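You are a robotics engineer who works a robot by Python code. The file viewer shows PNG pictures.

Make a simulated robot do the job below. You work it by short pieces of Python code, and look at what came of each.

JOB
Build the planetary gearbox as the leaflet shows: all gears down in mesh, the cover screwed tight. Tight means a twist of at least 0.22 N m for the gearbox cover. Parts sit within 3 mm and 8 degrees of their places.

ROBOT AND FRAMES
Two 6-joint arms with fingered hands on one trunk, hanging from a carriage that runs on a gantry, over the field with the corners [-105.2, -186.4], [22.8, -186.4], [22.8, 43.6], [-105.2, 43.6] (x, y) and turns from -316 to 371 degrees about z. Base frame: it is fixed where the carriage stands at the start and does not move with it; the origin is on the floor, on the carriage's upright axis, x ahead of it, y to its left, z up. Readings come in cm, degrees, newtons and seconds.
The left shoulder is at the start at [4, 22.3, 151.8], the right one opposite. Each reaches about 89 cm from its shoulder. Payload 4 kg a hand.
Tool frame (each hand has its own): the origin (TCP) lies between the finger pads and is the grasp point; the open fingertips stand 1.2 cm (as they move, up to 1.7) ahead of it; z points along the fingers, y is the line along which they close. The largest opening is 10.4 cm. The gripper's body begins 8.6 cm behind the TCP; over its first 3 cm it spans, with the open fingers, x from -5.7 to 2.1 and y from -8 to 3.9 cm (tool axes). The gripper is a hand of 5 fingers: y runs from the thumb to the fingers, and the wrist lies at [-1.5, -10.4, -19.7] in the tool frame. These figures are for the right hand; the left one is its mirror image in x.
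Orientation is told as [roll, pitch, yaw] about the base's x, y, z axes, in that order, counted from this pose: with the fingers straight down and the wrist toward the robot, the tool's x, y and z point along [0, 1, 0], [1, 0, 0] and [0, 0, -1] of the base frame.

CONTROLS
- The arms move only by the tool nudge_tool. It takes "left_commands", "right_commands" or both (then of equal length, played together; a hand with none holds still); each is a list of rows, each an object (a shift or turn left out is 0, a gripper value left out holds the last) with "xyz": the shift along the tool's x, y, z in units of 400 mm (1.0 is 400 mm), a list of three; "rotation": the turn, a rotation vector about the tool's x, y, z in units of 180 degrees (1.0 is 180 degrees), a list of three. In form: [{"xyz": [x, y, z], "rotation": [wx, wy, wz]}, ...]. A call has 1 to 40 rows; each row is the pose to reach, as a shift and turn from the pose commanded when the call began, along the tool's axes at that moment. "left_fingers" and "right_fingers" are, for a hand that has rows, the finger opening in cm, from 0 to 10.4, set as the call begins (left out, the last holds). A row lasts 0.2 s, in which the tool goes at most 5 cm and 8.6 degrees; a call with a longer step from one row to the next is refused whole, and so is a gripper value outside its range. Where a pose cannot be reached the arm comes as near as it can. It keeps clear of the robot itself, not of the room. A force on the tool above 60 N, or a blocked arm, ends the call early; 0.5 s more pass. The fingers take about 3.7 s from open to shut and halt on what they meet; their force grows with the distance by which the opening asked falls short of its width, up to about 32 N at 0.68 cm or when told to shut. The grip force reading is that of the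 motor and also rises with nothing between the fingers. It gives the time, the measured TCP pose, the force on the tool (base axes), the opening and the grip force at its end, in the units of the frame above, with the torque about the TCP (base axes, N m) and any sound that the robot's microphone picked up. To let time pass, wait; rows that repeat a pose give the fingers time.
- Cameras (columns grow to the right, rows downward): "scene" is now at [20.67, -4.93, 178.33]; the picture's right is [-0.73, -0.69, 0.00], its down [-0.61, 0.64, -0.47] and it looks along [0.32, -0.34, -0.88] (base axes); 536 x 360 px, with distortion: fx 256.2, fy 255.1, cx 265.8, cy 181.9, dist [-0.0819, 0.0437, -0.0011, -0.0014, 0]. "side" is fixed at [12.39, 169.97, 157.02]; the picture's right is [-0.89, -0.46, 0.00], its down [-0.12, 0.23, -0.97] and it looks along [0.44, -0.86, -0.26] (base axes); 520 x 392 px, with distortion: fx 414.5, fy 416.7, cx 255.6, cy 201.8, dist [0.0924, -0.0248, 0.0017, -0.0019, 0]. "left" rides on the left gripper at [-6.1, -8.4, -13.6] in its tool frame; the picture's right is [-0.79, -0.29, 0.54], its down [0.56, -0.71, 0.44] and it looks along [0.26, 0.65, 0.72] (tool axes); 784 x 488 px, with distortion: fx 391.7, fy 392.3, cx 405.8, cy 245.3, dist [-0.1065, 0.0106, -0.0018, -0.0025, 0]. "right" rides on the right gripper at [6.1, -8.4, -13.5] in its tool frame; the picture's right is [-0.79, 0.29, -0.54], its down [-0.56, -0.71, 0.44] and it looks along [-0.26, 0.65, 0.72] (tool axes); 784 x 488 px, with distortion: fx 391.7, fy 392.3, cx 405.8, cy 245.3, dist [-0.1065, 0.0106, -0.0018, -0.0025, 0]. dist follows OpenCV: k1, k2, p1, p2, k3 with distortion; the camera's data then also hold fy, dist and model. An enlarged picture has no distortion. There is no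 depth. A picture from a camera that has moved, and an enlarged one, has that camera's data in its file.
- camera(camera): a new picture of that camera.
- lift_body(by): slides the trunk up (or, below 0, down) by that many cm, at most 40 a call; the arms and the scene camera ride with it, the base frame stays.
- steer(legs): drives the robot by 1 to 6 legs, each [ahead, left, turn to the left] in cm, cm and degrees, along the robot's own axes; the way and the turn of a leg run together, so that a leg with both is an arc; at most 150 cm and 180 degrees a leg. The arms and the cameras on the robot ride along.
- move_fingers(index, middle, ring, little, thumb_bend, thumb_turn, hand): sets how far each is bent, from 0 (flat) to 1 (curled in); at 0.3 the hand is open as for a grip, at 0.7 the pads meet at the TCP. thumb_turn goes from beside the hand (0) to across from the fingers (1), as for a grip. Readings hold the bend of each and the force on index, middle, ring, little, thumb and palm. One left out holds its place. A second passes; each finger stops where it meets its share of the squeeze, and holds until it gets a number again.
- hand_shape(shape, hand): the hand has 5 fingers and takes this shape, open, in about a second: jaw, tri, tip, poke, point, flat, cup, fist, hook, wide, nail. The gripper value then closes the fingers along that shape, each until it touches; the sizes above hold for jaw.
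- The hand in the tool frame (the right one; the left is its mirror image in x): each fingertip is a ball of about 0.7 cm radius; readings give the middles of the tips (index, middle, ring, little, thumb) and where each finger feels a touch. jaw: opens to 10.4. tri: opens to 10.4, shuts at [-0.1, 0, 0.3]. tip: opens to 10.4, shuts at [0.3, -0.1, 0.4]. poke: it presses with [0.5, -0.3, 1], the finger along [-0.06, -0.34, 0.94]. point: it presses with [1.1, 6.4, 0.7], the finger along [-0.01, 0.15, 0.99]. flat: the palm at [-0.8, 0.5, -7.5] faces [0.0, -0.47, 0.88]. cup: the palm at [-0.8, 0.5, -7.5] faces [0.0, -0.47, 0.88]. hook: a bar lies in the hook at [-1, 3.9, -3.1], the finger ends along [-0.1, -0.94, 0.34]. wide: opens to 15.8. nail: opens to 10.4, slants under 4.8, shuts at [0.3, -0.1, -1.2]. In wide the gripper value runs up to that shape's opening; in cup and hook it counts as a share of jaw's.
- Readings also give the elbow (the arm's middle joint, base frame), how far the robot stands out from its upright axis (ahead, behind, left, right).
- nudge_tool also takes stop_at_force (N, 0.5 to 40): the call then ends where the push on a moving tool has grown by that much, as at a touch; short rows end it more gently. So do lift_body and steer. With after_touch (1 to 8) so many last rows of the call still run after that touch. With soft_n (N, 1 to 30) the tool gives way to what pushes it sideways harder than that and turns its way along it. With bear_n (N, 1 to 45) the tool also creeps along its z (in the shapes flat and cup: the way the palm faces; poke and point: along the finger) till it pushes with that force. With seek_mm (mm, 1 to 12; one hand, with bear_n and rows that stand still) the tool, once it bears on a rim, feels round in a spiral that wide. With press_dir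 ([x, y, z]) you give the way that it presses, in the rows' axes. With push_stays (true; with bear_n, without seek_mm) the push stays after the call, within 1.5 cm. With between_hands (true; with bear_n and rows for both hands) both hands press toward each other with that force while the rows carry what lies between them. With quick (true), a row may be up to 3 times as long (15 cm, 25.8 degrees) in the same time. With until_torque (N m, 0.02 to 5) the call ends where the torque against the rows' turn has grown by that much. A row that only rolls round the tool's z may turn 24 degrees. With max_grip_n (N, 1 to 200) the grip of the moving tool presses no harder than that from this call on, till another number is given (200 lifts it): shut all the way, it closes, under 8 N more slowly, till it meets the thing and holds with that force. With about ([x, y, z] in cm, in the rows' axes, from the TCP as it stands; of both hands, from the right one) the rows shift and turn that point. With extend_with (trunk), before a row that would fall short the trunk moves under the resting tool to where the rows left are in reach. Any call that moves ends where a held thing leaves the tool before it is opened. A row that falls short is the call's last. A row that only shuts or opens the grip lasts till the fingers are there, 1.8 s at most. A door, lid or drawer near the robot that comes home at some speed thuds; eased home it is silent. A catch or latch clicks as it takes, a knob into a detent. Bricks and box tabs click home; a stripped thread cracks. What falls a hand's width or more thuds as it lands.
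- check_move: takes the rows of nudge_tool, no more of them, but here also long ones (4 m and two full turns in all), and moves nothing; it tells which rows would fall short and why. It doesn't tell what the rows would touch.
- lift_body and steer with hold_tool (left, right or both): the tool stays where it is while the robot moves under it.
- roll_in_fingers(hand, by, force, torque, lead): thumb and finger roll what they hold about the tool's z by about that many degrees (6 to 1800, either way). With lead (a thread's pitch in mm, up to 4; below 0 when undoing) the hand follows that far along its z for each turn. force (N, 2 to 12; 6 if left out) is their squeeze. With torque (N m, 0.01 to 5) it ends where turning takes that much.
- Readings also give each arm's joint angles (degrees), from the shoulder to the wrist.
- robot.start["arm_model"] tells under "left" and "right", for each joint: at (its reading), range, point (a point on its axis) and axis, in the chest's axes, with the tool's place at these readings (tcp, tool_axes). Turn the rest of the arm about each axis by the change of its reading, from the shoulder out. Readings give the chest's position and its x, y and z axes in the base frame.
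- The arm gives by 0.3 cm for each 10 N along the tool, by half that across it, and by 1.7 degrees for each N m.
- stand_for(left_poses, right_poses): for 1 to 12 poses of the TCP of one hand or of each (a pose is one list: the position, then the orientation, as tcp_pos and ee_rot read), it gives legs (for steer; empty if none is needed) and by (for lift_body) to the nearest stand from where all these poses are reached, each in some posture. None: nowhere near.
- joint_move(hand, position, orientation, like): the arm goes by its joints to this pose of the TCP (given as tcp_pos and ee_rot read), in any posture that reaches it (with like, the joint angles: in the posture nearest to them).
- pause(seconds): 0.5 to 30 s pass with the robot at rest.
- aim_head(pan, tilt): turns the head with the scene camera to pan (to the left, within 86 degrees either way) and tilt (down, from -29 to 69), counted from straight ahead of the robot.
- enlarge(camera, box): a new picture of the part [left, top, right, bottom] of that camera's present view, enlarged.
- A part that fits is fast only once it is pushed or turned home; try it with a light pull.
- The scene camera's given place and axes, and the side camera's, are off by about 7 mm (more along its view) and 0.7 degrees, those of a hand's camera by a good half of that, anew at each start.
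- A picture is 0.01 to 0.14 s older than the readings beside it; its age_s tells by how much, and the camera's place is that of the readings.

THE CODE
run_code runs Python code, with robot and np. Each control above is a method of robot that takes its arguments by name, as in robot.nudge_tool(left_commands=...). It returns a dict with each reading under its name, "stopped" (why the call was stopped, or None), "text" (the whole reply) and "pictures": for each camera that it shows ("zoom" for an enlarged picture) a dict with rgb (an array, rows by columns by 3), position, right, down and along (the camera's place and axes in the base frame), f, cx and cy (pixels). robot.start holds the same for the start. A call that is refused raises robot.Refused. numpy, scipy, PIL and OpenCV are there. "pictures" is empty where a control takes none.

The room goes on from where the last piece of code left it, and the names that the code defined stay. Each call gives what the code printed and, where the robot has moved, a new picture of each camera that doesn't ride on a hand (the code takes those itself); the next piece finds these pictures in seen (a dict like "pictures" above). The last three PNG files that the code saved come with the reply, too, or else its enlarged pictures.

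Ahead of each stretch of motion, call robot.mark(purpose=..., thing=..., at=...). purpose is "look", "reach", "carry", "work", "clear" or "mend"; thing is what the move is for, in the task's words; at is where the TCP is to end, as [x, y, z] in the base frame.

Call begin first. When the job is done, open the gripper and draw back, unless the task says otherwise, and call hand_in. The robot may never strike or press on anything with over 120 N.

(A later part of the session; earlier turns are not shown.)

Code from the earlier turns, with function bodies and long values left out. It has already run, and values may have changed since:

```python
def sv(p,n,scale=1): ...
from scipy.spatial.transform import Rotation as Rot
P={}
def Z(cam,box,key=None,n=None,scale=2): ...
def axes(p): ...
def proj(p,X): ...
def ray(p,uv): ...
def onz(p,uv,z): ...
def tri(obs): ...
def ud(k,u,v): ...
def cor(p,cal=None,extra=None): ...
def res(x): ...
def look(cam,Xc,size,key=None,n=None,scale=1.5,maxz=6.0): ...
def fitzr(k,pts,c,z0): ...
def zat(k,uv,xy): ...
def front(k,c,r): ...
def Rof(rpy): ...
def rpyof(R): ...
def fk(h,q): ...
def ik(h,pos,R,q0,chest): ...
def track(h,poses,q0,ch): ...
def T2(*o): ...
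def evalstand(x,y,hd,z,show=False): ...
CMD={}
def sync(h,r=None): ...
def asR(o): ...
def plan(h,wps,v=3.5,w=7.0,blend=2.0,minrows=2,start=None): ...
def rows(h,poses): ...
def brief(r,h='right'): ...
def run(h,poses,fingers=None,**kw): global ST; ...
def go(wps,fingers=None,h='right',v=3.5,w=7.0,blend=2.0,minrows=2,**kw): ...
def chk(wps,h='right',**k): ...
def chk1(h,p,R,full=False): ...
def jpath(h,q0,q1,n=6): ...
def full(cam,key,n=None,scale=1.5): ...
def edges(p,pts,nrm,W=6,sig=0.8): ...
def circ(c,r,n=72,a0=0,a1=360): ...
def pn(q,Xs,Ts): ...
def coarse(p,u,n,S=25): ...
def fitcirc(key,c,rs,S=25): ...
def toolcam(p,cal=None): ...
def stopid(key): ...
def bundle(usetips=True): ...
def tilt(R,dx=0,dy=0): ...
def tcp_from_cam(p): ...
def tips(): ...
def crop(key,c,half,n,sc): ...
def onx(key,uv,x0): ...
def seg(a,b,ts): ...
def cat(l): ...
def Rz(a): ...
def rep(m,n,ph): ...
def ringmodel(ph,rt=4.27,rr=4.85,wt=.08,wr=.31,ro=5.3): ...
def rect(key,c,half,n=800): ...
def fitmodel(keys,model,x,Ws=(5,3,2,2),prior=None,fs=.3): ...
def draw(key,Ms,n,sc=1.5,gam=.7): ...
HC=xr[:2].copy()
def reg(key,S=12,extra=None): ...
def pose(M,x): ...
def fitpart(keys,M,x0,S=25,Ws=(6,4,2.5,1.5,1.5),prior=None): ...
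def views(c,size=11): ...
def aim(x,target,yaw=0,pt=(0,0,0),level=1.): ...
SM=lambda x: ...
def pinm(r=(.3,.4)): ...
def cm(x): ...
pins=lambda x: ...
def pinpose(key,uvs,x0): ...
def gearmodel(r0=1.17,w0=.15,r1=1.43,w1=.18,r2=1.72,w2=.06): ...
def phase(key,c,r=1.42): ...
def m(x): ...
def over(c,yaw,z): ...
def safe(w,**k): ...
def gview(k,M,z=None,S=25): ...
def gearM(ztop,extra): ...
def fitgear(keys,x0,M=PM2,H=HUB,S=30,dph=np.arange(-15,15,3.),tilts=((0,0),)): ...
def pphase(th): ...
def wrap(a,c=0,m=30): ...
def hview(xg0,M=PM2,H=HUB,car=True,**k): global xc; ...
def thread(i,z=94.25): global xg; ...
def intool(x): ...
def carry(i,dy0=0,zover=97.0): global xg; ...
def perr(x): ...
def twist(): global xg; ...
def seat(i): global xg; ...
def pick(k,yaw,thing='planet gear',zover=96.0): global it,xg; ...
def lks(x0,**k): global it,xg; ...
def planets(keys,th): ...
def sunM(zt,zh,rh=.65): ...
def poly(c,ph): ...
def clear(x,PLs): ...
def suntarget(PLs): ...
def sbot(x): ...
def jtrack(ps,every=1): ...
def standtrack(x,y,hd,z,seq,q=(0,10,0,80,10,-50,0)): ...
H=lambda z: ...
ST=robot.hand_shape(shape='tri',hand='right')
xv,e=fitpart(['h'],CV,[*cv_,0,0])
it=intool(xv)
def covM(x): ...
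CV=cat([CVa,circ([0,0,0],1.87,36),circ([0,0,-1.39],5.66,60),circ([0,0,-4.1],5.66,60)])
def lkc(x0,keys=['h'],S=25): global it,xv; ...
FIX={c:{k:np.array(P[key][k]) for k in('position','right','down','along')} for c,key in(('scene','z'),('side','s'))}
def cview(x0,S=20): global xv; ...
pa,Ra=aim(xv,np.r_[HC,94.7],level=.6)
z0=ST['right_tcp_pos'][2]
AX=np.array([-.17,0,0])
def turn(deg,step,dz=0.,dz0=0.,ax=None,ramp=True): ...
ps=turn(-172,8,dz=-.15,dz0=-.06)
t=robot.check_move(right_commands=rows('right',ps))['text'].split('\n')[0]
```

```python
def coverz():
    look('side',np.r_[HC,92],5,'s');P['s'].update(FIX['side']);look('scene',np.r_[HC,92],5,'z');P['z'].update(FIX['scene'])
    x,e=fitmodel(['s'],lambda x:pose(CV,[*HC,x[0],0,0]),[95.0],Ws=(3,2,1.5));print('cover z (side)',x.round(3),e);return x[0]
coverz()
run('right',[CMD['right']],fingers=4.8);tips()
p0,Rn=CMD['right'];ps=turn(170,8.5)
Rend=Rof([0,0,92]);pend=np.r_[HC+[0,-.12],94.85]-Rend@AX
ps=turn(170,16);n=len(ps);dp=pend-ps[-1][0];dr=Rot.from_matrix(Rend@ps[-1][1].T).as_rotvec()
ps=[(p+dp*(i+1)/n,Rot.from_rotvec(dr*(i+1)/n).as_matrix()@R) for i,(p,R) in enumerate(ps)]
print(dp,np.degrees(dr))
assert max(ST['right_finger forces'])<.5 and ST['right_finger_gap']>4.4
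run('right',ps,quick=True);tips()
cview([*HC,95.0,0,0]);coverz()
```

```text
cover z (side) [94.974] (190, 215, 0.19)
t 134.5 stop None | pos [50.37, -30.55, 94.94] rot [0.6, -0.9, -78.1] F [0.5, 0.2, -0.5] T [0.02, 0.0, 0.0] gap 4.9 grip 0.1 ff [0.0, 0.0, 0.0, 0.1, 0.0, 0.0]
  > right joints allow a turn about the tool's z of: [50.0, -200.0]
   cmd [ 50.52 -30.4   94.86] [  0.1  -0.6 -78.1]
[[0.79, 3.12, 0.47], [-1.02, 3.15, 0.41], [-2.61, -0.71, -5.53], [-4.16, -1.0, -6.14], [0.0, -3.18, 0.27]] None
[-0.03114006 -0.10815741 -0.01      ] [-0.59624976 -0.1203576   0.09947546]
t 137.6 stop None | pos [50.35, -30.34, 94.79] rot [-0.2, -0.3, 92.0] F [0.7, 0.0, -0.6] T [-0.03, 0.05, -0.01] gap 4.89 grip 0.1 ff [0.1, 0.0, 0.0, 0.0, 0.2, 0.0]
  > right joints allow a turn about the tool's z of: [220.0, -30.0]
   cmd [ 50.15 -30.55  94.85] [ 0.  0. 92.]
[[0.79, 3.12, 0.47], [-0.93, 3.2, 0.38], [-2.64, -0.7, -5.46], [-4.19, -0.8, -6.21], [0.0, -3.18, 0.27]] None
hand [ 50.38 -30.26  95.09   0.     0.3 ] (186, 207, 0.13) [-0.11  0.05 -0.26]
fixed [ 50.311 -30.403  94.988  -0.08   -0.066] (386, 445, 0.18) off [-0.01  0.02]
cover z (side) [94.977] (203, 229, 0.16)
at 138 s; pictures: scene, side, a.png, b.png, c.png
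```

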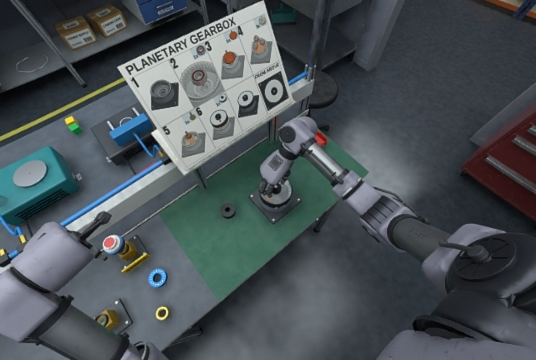

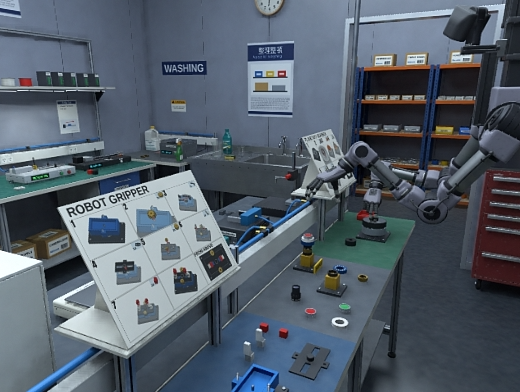

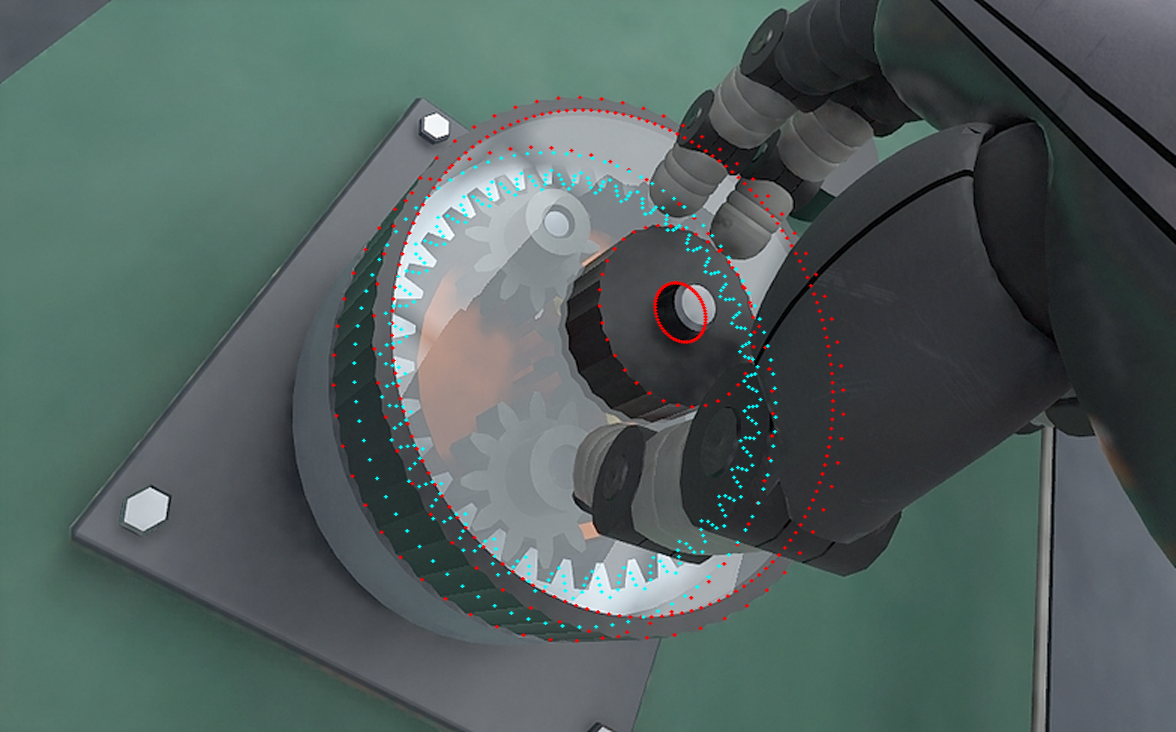

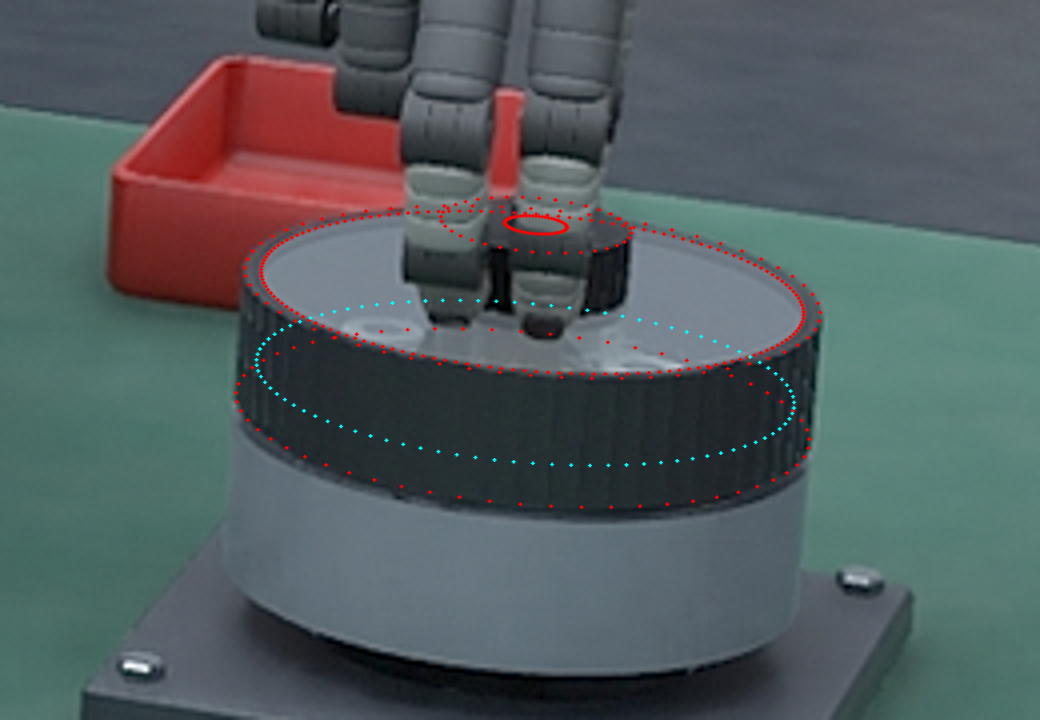

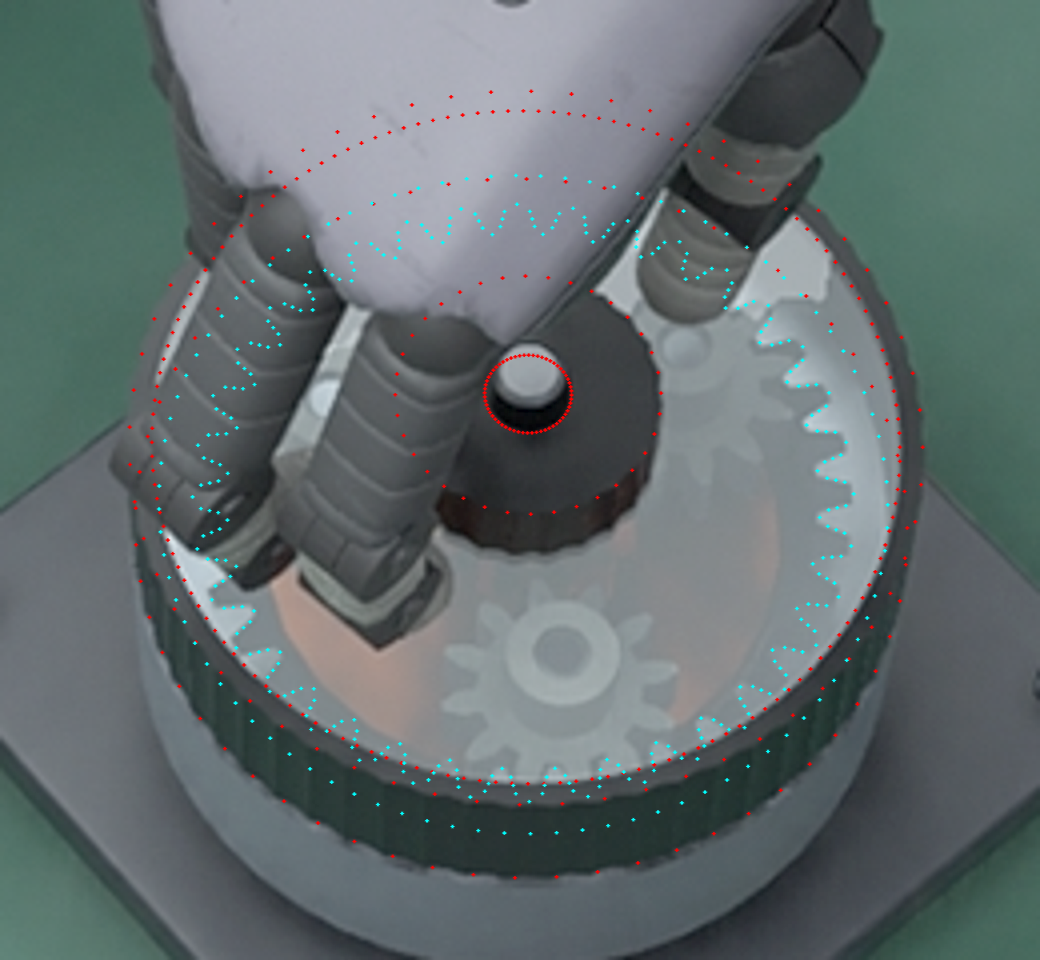

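```python
p0,Rn=CMD['right']
run('right',[(p0+[0,0,.12],Rn)]*5,fingers=0,max_grip_n=20);tips()
AX=np.array([-.11,.03,0])
ps=turn(-168,4.5,dz=-.1)
t=robot.check_move(right_commands=rows('right',ps))['text'].split('\n')[0];assert 'short' not in t
run('right',ps,until_torque=.27);tips()
coverz();look('right',np.r_[HC,92],15,'h','a')
```

```text
t 139.0 stop None | pos [50.21, -30.49, 94.91] rot [0.0, -0.1, 91.9] F [0.2, -1.4, -0.8] T [-0.01, 0.02, 0.05] gap 3.26 grip 14.6 ff [6.1, 6.6, 0.1, 0.0, 13.1, 0.0]
  > right joints allow a turn about the tool's z of: [210.0, -30.0]
   cmd [ 50.15 -30.55  94.97] [ 0.  0. 92.]
[[0.68, 2.26, 0.25], [-1.02, 2.03, 0.28], [-2.6, -0.69, -5.84], [-4.19, -0.87, -6.4], [-0.1, -2.37, 0.24]] [[0.63, 1.72, 0.38], [-0.94, 1.62, 0.3], None, None, [0.04, -1.86, 0.2]]
t 147.3 stop None | pos [50.15, -30.44, 94.85] rot [0.1, -0.2, -75.9] F [-4.2, 0.1, -0.5] T [-0.02, -0.01, 0.04] gap 2.91 grip 20.0 ff [8.8, 10.6, 0.0, 0.0, 19.2, 0.0]
  > right joints allow a turn about the tool's z of: [50.0, -190.0]
   cmd [ 50.36 -30.46  94.87] [  0.   0. -76.]
[[0.68, 2.26, 0.25], [-1.06, 2.12, 0.41], [-2.71, -0.41, -6.6], [-4.25, -0.8, -7.06], [-0.06, -2.33, 0.32]] [[0.69, 1.73, 0.29], [-0.93, 1.7, 0.43], None, None, [0.07, -1.92, 0.28]]
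cover z (side) [94.88] (188, 210, 0.2)
at 147 s; pictures: scene, side, a.png
```

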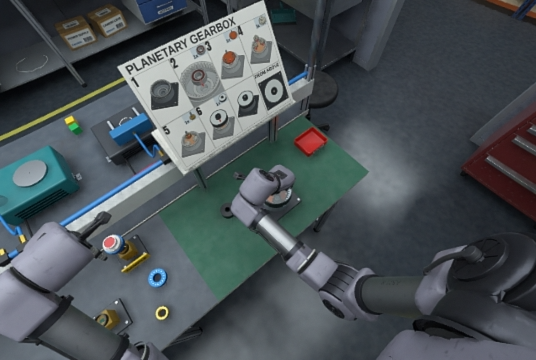

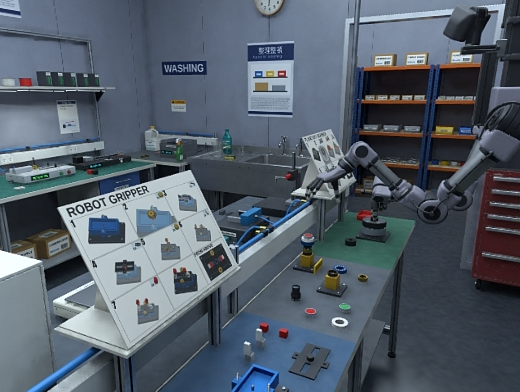

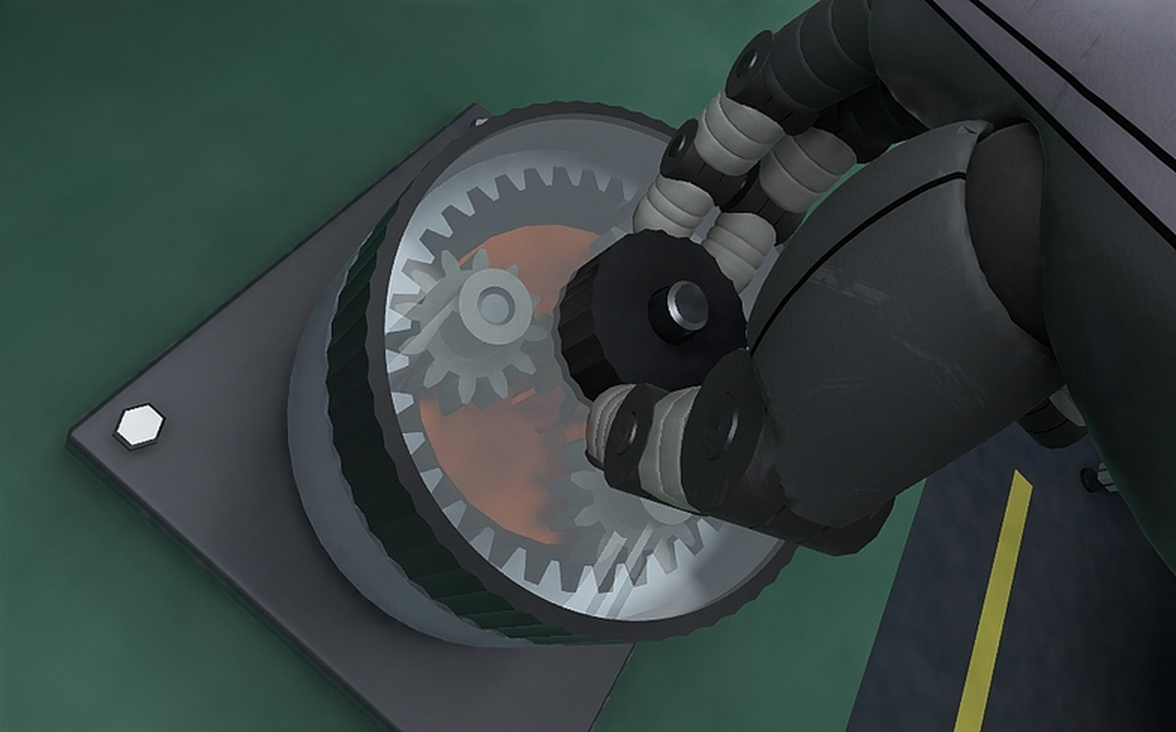

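```python
def stroke(zc,yaw0=92,deg=-168,step=4.5,tq=.27):
    run('right',[CMD['right']],fingers=4.7)
    assert max(ST['right_finger forces'])<.6 and ST['right_finger_gap']>4.3
    Rend=Rof([0,0,yaw0]);pend=np.r_[HC+[-.04,-.1],zc]-Rend@AX
    ps=turn(yaw0-rpyof(CMD['right'][1])[2],16);n=len(ps);dp=pend-ps[-1][0];dr=Rot.from_matrix(Rend@ps[-1][1].T).as_rotvec()
    run('right',[(p+dp*(i+1)/n,Rot.from_rotvec(dr*(i+1)/n).as_matrix()@R) for i,(p,R) in enumerate(ps)],quick=True)
    assert not ST['stopped']
    e=lkc([*HC,zc,0,0]);d=it-AX-[0,0,-.08];p0,Rn=CMD['right']
    if e[0]<130 or np.linalg.norm(d)>.4: d=0*d
    run('right',[(p0+.7*Rn@d,Rn)]*5,fingers=0,max_grip_n=20)
    run('right',turn(deg,step,dz=.1*deg/168),until_torque=tq);tips()
    z=coverz();look('right',np.r_[HC,92],15,'h','a');return z
zc=stroke(94.88)
```

```text
t 148.7 stop None | pos [50.6, -30.32, 94.96] rot [0.0, -0.1, -75.7] F [0.0, -0.2, 0.6] T [0.0, -0.04, -0.02] gap 4.71 grip 0.0 ff [0.0, 0.1, 0.0, 0.0, 0.0, 0.0]
  > right joints allow a turn about the tool's z of: [50.0, -190.0]
   cmd [ 50.36 -30.46  94.87] [  0.   0. -76.]
t 151.8 stop None | pos [50.11, -30.53, 94.86] rot [0.1, 0.0, 92.2] F [0.3, -0.3, 0.5] T [0.01, -0.03, -0.01] gap 4.74 grip 0.0 ff [0.1, 0.0, 0.0, 0.0, 0.1, 0.1]
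  > right joints allow a turn about the tool's z of: [220.0, -30.0]
   cmd [ 50.17 -30.56  94.88] [ 0.  0. 92.]
[ 50.27 -30.2   94.95   0.01   0.27] (193, 207, 0.11) [-0.1   0.13 -0.08]
t 154.0 stop None | pos [50.28, -30.37, 94.84] rot [0.1, 0.2, 92.1] F [-0.1, 0.6, 0.3] T [-0.02, -0.02, -0.05] gap 2.86 grip 14.1 ff [6.5, 7.4, 0.0, 0.1, 13.5, 0.1]
  > right joints allow a turn about the tool's z of: [220.0, -30.0]
   cmd [ 50.16 -30.49  94.88] [ 0.  0. 92.]
t 162.3 stop None | pos [50.31, -30.5, 94.76] rot [0.0, -0.2, -76.0] F [-4.2, -1.5, 1.7] T [0.02, -0.02, 0.03] gap 2.69 grip 19.9 ff [9.4, 11.3, 0.1, 0.1, 19.0, 0.0]
  > right joints allow a turn about the tool's z of: [50.0, -190.0]
   cmd [ 50.37 -30.4   94.78] [  0.   0. -76.]
[[0.71, 2.11, 0.4], [-1.07, 2.01, 0.37], [-2.71, -0.48, -6.51], [-4.28, -0.7, -6.91], [-0.01, -2.38, 0.32]] [[0.51, 1.7, 0.45], [-0.75, 1.55, 0.42], None, None, [-0.06, -1.93, 0.32]]
cover z (side) [94.784] (188, 213, 0.19)
at 162 s; pictures: scene, side, a.png
```

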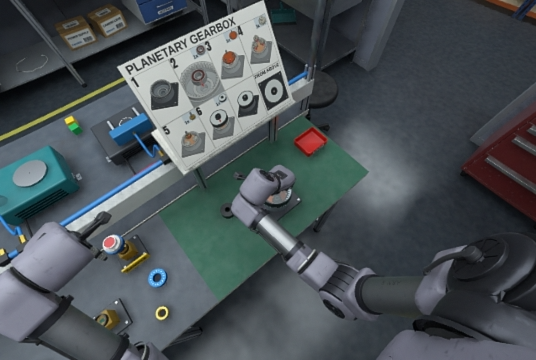

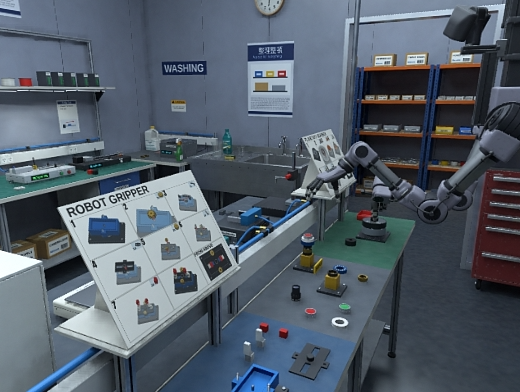

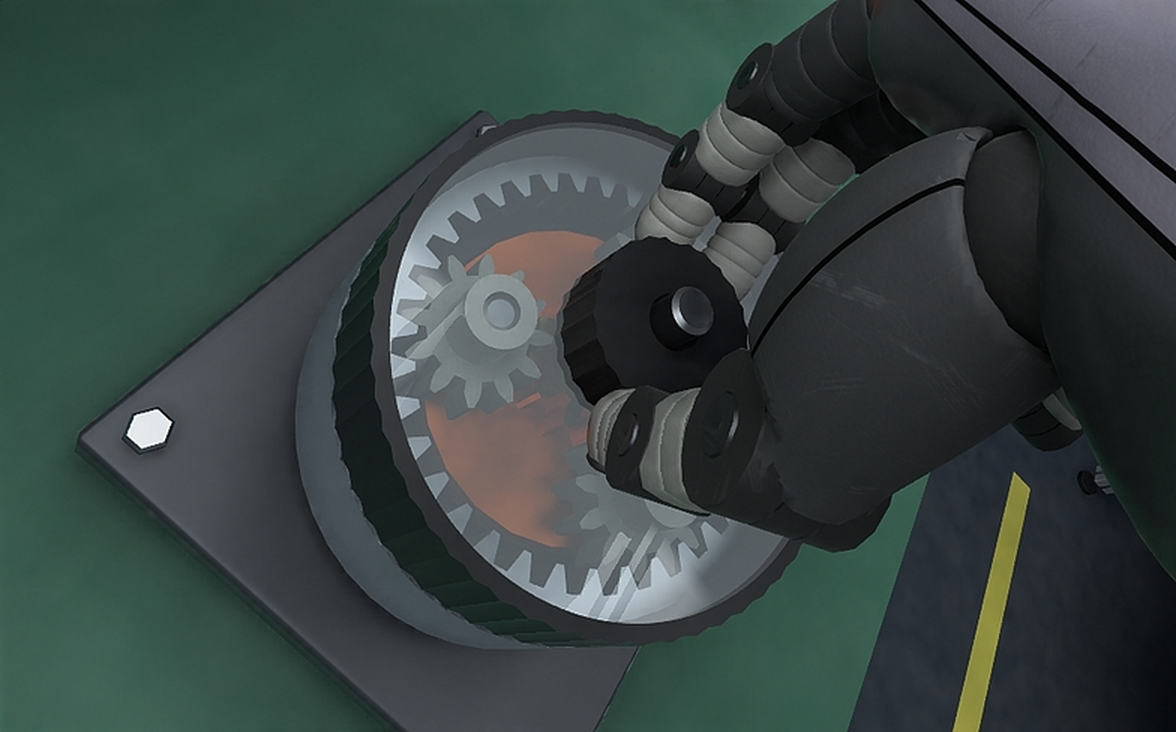

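```python
zc=stroke(94.78,yaw0=55,deg=-130,step=3.5)
```

```text
t 164.8 stop None | pos [50.28, -30.5, 94.77] rot [0.0, 0.0, -75.9] F [-0.3, 0.0, -0.5] T [0.0, -0.01, 0.01] gap 4.73 grip 0.1 ff [0.0, 0.1, 0.0, 0.0, 0.1, 0.1]
  > right joints allow a turn about the tool's z of: [50.0, -190.0]
   cmd [ 50.37 -30.4   94.78] [  0.   0. -76.]
t 167.4 stop None | pos [50.22, -30.39, 94.74] rot [-0.2, -0.1, 55.1] F [0.0, -0.2, 0.1] T [0.02, 0.02, 0.02] gap 4.7 grip 0.1 ff [0.0, 0.0, 0.0, 0.0, 0.0, 0.1]
  > right joints allow a turn about the tool's z of: [180.0, -60.0]
   cmd [ 50.17 -30.49  94.78] [ 0.  0. 55.]
[ 50.38 -30.28  94.89   0.15   0.58] (156, 182, 0.15) [-0.09 -0.02 -0.17]
t 169.7 stop None | pos [50.3, -30.38, 94.85] rot [-0.1, 0.0, 55.1] F [-1.0, 0.2, 0.0] T [-0.04, -0.03, 0.0] gap 2.98 grip 14.0 ff [7.4, 5.5, 0.1, 0.0, 13.0, 0.0]
  > right joints allow a turn about the tool's z of: [180.0, -60.0]
   cmd [ 50.14 -30.51  94.84] [ 0.  0. 55.]
t 178.0 stop None | pos [50.11, -30.48, 94.7] rot [-0.3, 0.3, -74.8] F [-5.1, -1.6, 0.7] T [-0.01, 0.0, 0.06] gap 2.72 grip 19.9 ff [11.1, 8.4, 0.0, 0.0, 19.3, 0.0]
  > right joints allow a turn about the tool's z of: [50.0, -190.0]
   cmd [ 50.35 -30.49  94.77] [  0.   0. -75.]
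[[0.7, 2.15, 0.44], [-1.0, 1.98, 0.42], [-2.73, -0.4, -6.56], [-4.22, -0.71, -7.04], [0.05, -2.41, 0.28]] [[0.7, 1.63, 0.34], [-0.93, 1.57, 0.38], None, None, [0.19, -1.97, 0.23]]
cover z (side) [94.856] (56, 90, 0.42)
at 178 s; pictures: scene, side, a.png
```

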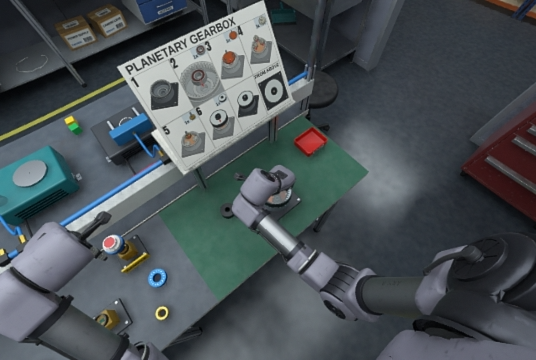

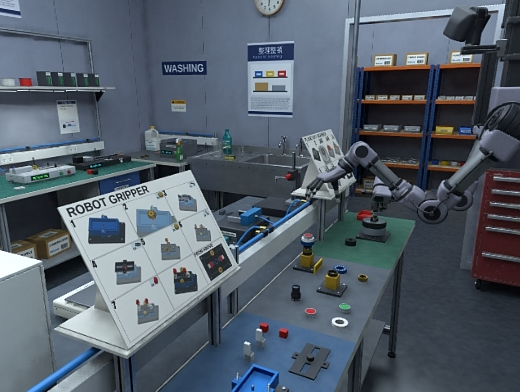

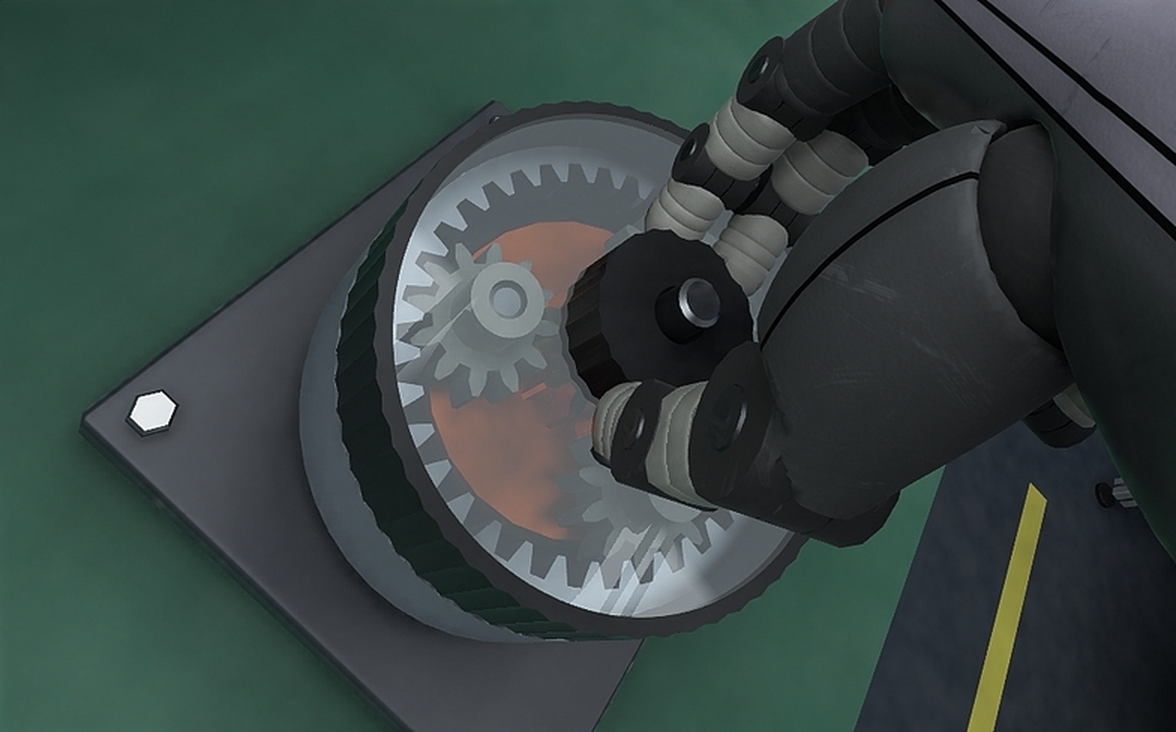

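```python
def coverz(z0=94.7):
    look('side',np.r_[HC,92],5,'s');P['s'].update(FIX['side'])
    x,e=fitmodel(['s'],lambda x:pose(CV,[*HC,x[0],0,0]),[z0],Ws=(3,2,1.5));print('cover z (side)',x.round(3),e);return x[0]
zc=coverz()
for z0 in(90.4,90.6,90.8): print(fitmodel(['s_ref','z_ref','r3'],lambda x:circ([*HC,x[0]],x[1],180),[z0,5.7],Ws=(3,2,1.5)))
crop('s',np.r_[HC,91.5],(90,60),'a',6)
```

```text
cover z (side) [94.712] (181, 199, 0.16)
(array([90.56329576,  5.70652066]), (295, 340, 0.16))
(array([90.56710898,  5.70801231]), (299, 335, 0.15))
(array([90.73785055,  5.72747657]), (131, 180, 0.28))
at 178 s; pictures: a.png
```

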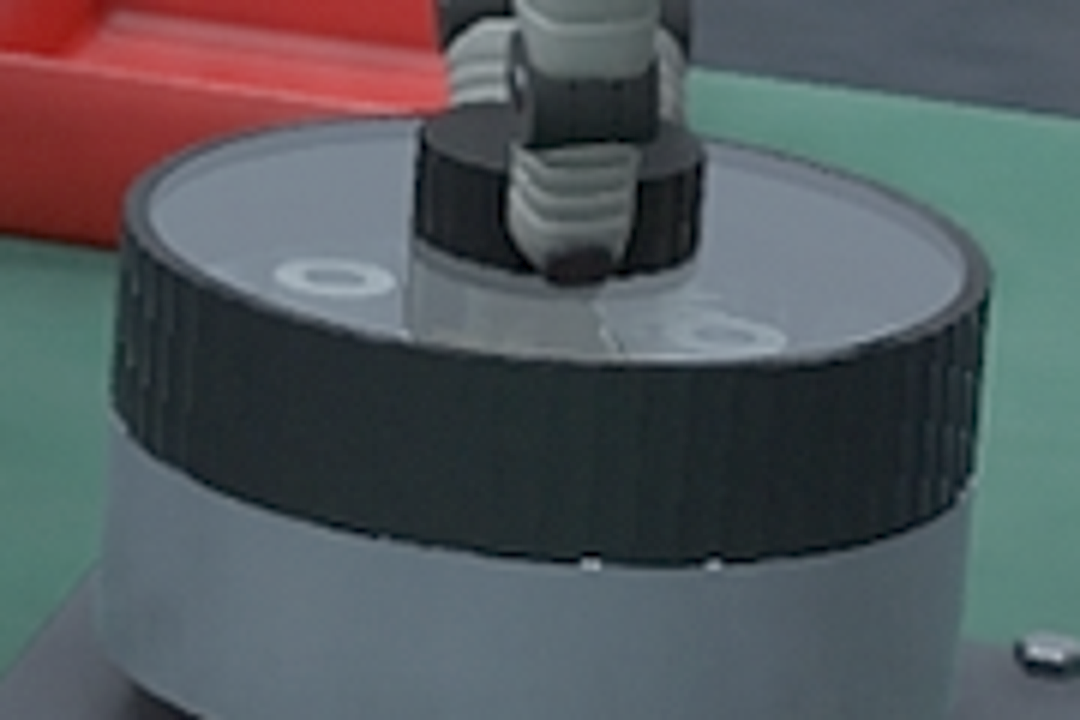

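```python
robot.mark(purpose='work',thing='gearbox cover',at=[50.3,-30.5,94.7])
zc=stroke(94.71,yaw0=55,deg=-130,step=3.5)
```

```text
t 180.3 stop None | pos [50.09, -30.44, 94.73] rot [-0.2, 0.4, -74.7] F [0.5, 0.9, 0.4] T [-0.03, -0.01, 0.01] gap 4.71 grip 0.0 ff [0.0, 0.0, 0.1, 0.1, 0.0, 0.1]
  > right joints allow a turn about the tool's z of: [50.0, -190.0]
   cmd [ 50.35 -30.49  94.77] [  0.   0. -75.]
t 182.9 stop None | pos [50.32, -30.26, 94.65] rot [0.0, -0.1, 55.1] F [0.4, 0.3, 0.8] T [-0.02, 0.04, 0.01] gap 4.67 grip 0.1 ff [0.1, 0.0, 0.0, 0.0, 0.0, 0.0]
  > right joints allow a turn about the tool's z of: [180.0, -60.0]
   cmd [ 50.17 -30.49  94.71] [ 0.  0. 55.]
[ 50.46 -30.33  94.7    0.02   0.12] (180, 208, 0.12) [-0.04 -0.09 -0.07]
t 185.5 stop None | pos [50.11, -30.38, 94.62] rot [0.1, -0.2, 55.1] F [-0.3, 0.3, -0.7] T [0.05, 0.0, 0.08] gap 2.78 grip 14.1 ff [8.5, 5.7, 0.0, 0.0, 12.9, 0.0]
  > right joints allow a turn about the tool's z of: [180.0, -60.0]
   cmd [ 50.09 -30.53  94.7 ] [ 0.  0. 55.]
t 191.9 stop stopped in row 24 (right hand): the torque grew by the amount asked; the commanded pose is now the measured one | pos [50.15, -30.4, 94.58] rot [0.0, 0.0, -20.3] F [-0.4, -1.6, -0.2] T [0.0, -0.02, 0.23] gap 2.65 grip 19.8 ff [12.0, 7.4, 0.1, 0.0, 20.3, 0.0]
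  > right joints allow a turn about the tool's z of: [100.0, -140.0]
  > stopped in row 24 (right hand): the torque grew by the amount asked; the commanded pose is now the measured one
   cmd [ 50.15 -30.4   94.58] [  0.    0.  -20.3]
[[0.66, 2.06, 0.41], [-1.02, 1.96, 0.32], [-2.62, -0.42, -6.59], [-4.38, -0.69, -7.04], [-0.06, -2.26, 0.33]] [[0.71, 1.71, 0.43], [-0.78, 1.63, 0.29], None, None, [0.03, -1.84, 0.3]]
cover z (side) [94.68] (240, 271, 0.19)
at 192 s; pictures: scene, side, a.png
```

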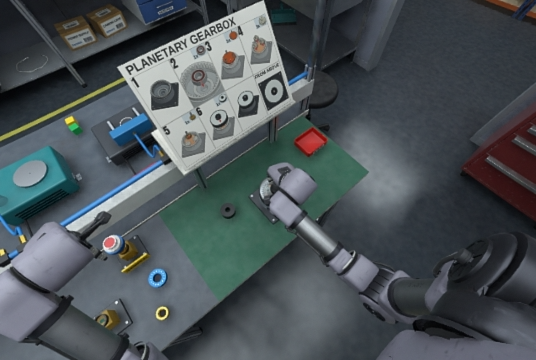

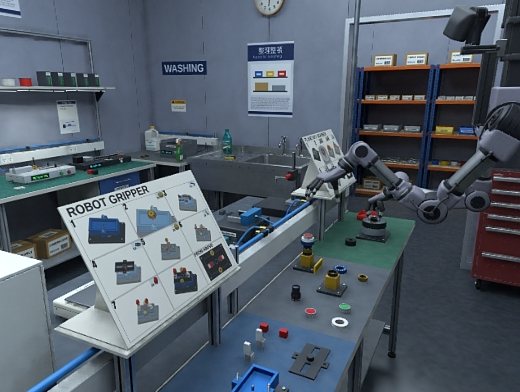

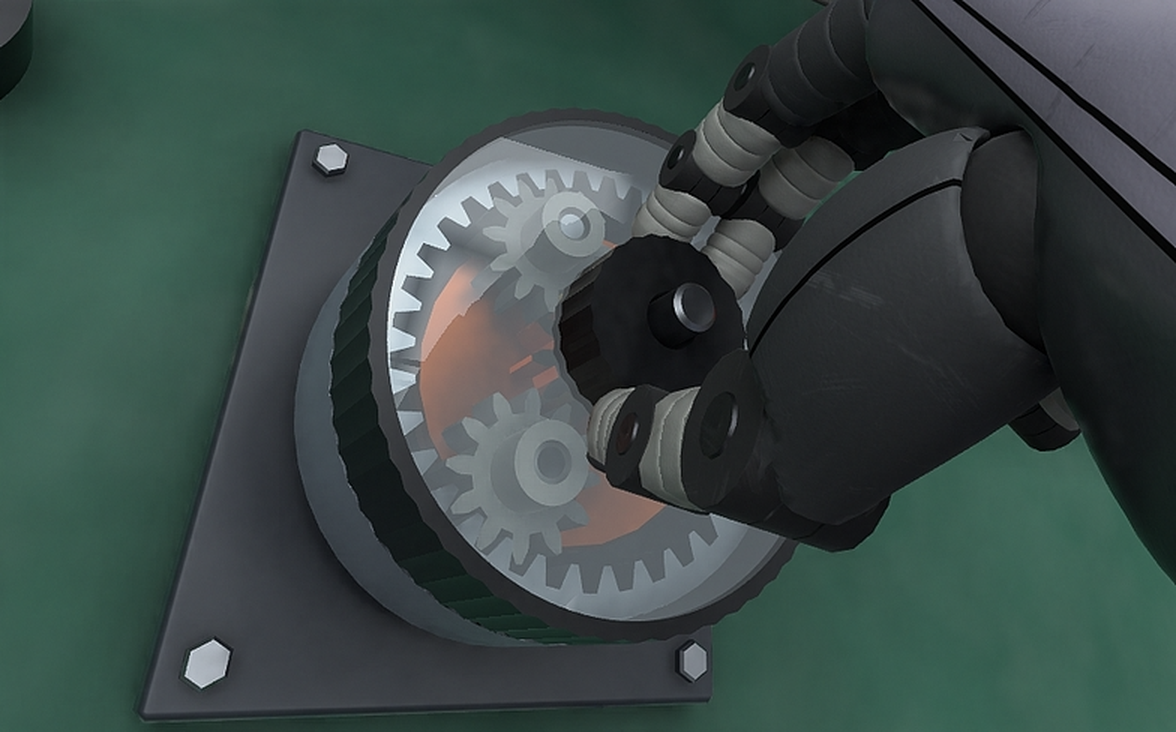

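```python
r=robot.pause(seconds=.6);ST=r;brief(r)
```

```text
t 192.5 stop None | pos [50.14, -30.41, 94.58] rot [0.0, 0.0, -20.3] F [-0.6, -1.3, 0.3] T [-0.04, -0.03, 0.27] gap 2.66 grip 20.0 ff [11.9, 7.1, 0.0, 0.0, 20.2, 0.0]
at 192 s; pictures: scene, side
```

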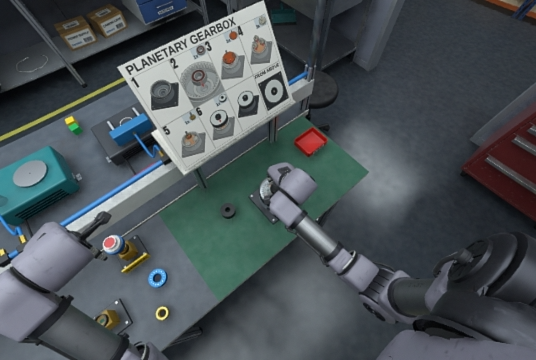

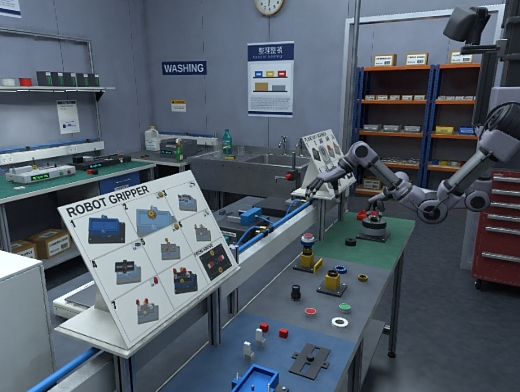

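```python
def tq(n=12):
    T=[];F=[]
    for i in range(n):
        r=robot.camera(camera='side')
        if 'right_torque' not in r: print(r.keys());return
        T.append(r['right_torque']);F.append(r['right_wrist_force'])
    T=np.array(T);print('t',r['time_s'],'Tz',T[:,2],'mean',T.mean(0).round(3),'F',np.mean(F,0).round(2))
tq(8)
```

```text
dict_keys(['stopped', 'text', 'taken', 'pictures'])
at 192 s; pictures: none, as the robot has not moved
```

```python
ps=turn(-5,.8)
run('right',ps+[ps[-1]]*2,until_torque=.1);tips();print(ST['text'][-600:])
look('right',np.r_[HC,92],15,'h','a')
```

```text
t 196.7 stop stopped in row 10 (right hand): the torque grew by the amount asked; the commanded pose is now the measured one | pos [50.12, -30.5, 94.55] rot [-0.2, 0.1, -24.3] F [-2.0, -2.2, -0.5] T [-0.01, -0.02, 0.36] gap 2.62 grip 19.9 ff [11.4, 6.9, 0.0, 0.0, 20.5, 0.0]
  > right joints allow a turn about the tool's z of: [100.0, -140.0]
  > stopped in row 10 (right hand): the torque grew by the amount asked; the commanded pose is now the measured one
   cmd [ 50.12 -30.5   94.55] [ -0.2   0.1 -24.3]
[[0.66, 2.06, 0.41], [-0.97, 1.94, 0.42], [-2.62, -0.42, -6.59], [-4.38, -0.69, -7.04], [0.1, -2.46, 0.27]] [[0.67, 1.66, 0.38], [-0.8, 1.58, 0.4], None, None, [0.12, -1.83, 0.4]]
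], [-0.8, 1.58, 0.4], -, -, [0.12, -1.83, 0.4]]
right_joint angles: [-3.5, 3.3, 0.0, 102.5, -16.5, -67.6, 33.7]
right_elbow: [8.96, -25.22, 110.14]
right joints allow a turn about the tool's z of: [100.0, -140.0]
trunk travel left (down, up): [-62.1, 17.9]
robot x, y, heading: [1.66, -1.73, 6.3]
stands out: [67.9, 9.4, 28.6, 40.6]
chest position: [1.5, -1.57, 144.94]
chest axes: [[0.994, 0.1096, -0.0003], [-0.1096, 0.994, -0.0003], [0.0003, 0.0003, 1.0]]
head pan, tilt: [-46.5, 62.2]
stopped in row 10 (right hand): the torque grew by the amount asked; the commanded pose is now the measured one
at 197 s; pictures: scene, side, a.png
```

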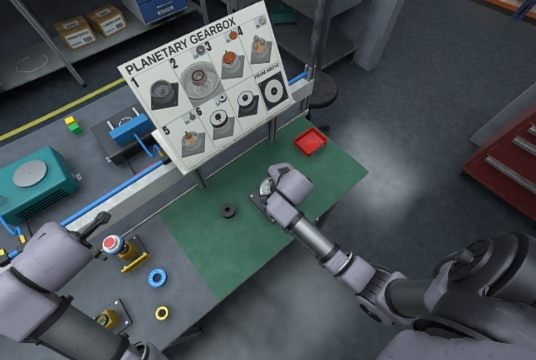

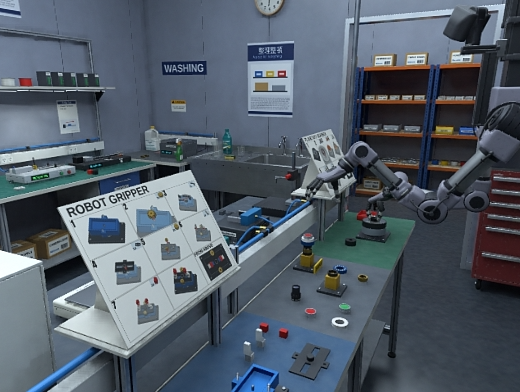

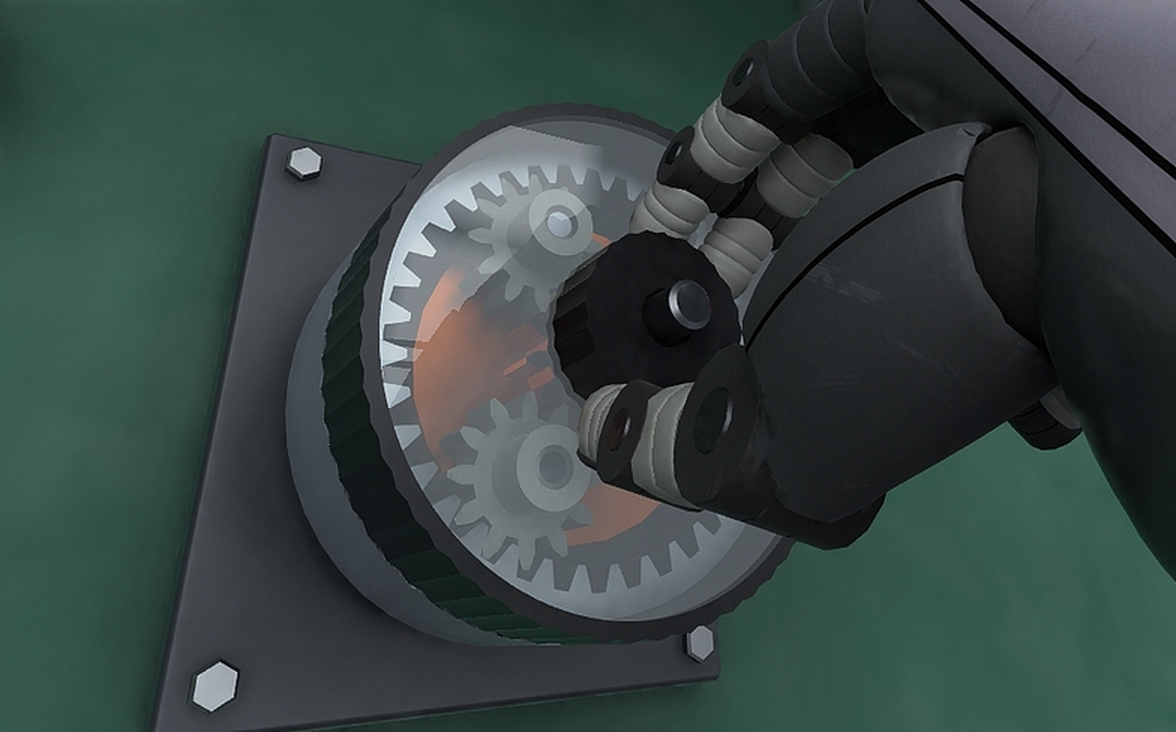

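```python
p0,R0=CMD['right']
w=[(p0+[0,0,7],R0),(np.array([43.,-33.,112.]),R0)]
safe(w)
robot.mark(purpose='clear',thing='gearbox cover',at=[43,-33,112])
run('right',[CMD['right']],fingers=5.5)
assert max(ST['right_finger forces'])<.6 and ST['right_finger_gap']>4.8
go(w,fingers=8)
cview([*HC,94.67,0,0],S=10)
```

```text
t 198.3 stop None | pos [50.28, -30.54, 94.55] rot [-0.1, 0.1, -24.6] F [0.1, -0.5, 0.0] T [0.04, -0.02, 0.0] gap 5.58 grip 0.0 ff [0.1, 0.1, 0.0, 0.0, 0.0, 0.1]
  > right joints allow a turn about the tool's z of: [100.0, -140.0]
   cmd [ 50.12 -30.5   94.55] [ -0.2   0.1 -24.3]
t 200.6 stop None | pos [42.98, -32.86, 112.21] rot [-0.1, 0.1, -24.8] F [-0.2, -0.8, 0.9] T [0.02, -0.03, -0.02] gap 8.29 grip 0.0 ff [0.0, 0.1, 0.0, 0.0, 0.1, 0.0]
  > right joints allow a turn about the tool's z of: [50.0, -30.0]
   cmd [ 43. -33. 112.] [ -0.2   0.1 -24.3]
hand [ 50.03 -30.53  94.77   0.09  -0.1 ] (229, 267, 0.14) [ 5.22  5.61 17.35]
fixed [ 50.305 -30.408  94.71   -0.175  -0.19 ] (495, 554, 0.17) off [-0.01  0.02]
at 201 s; pictures: scene, side, a.png, b.png, c.png
```

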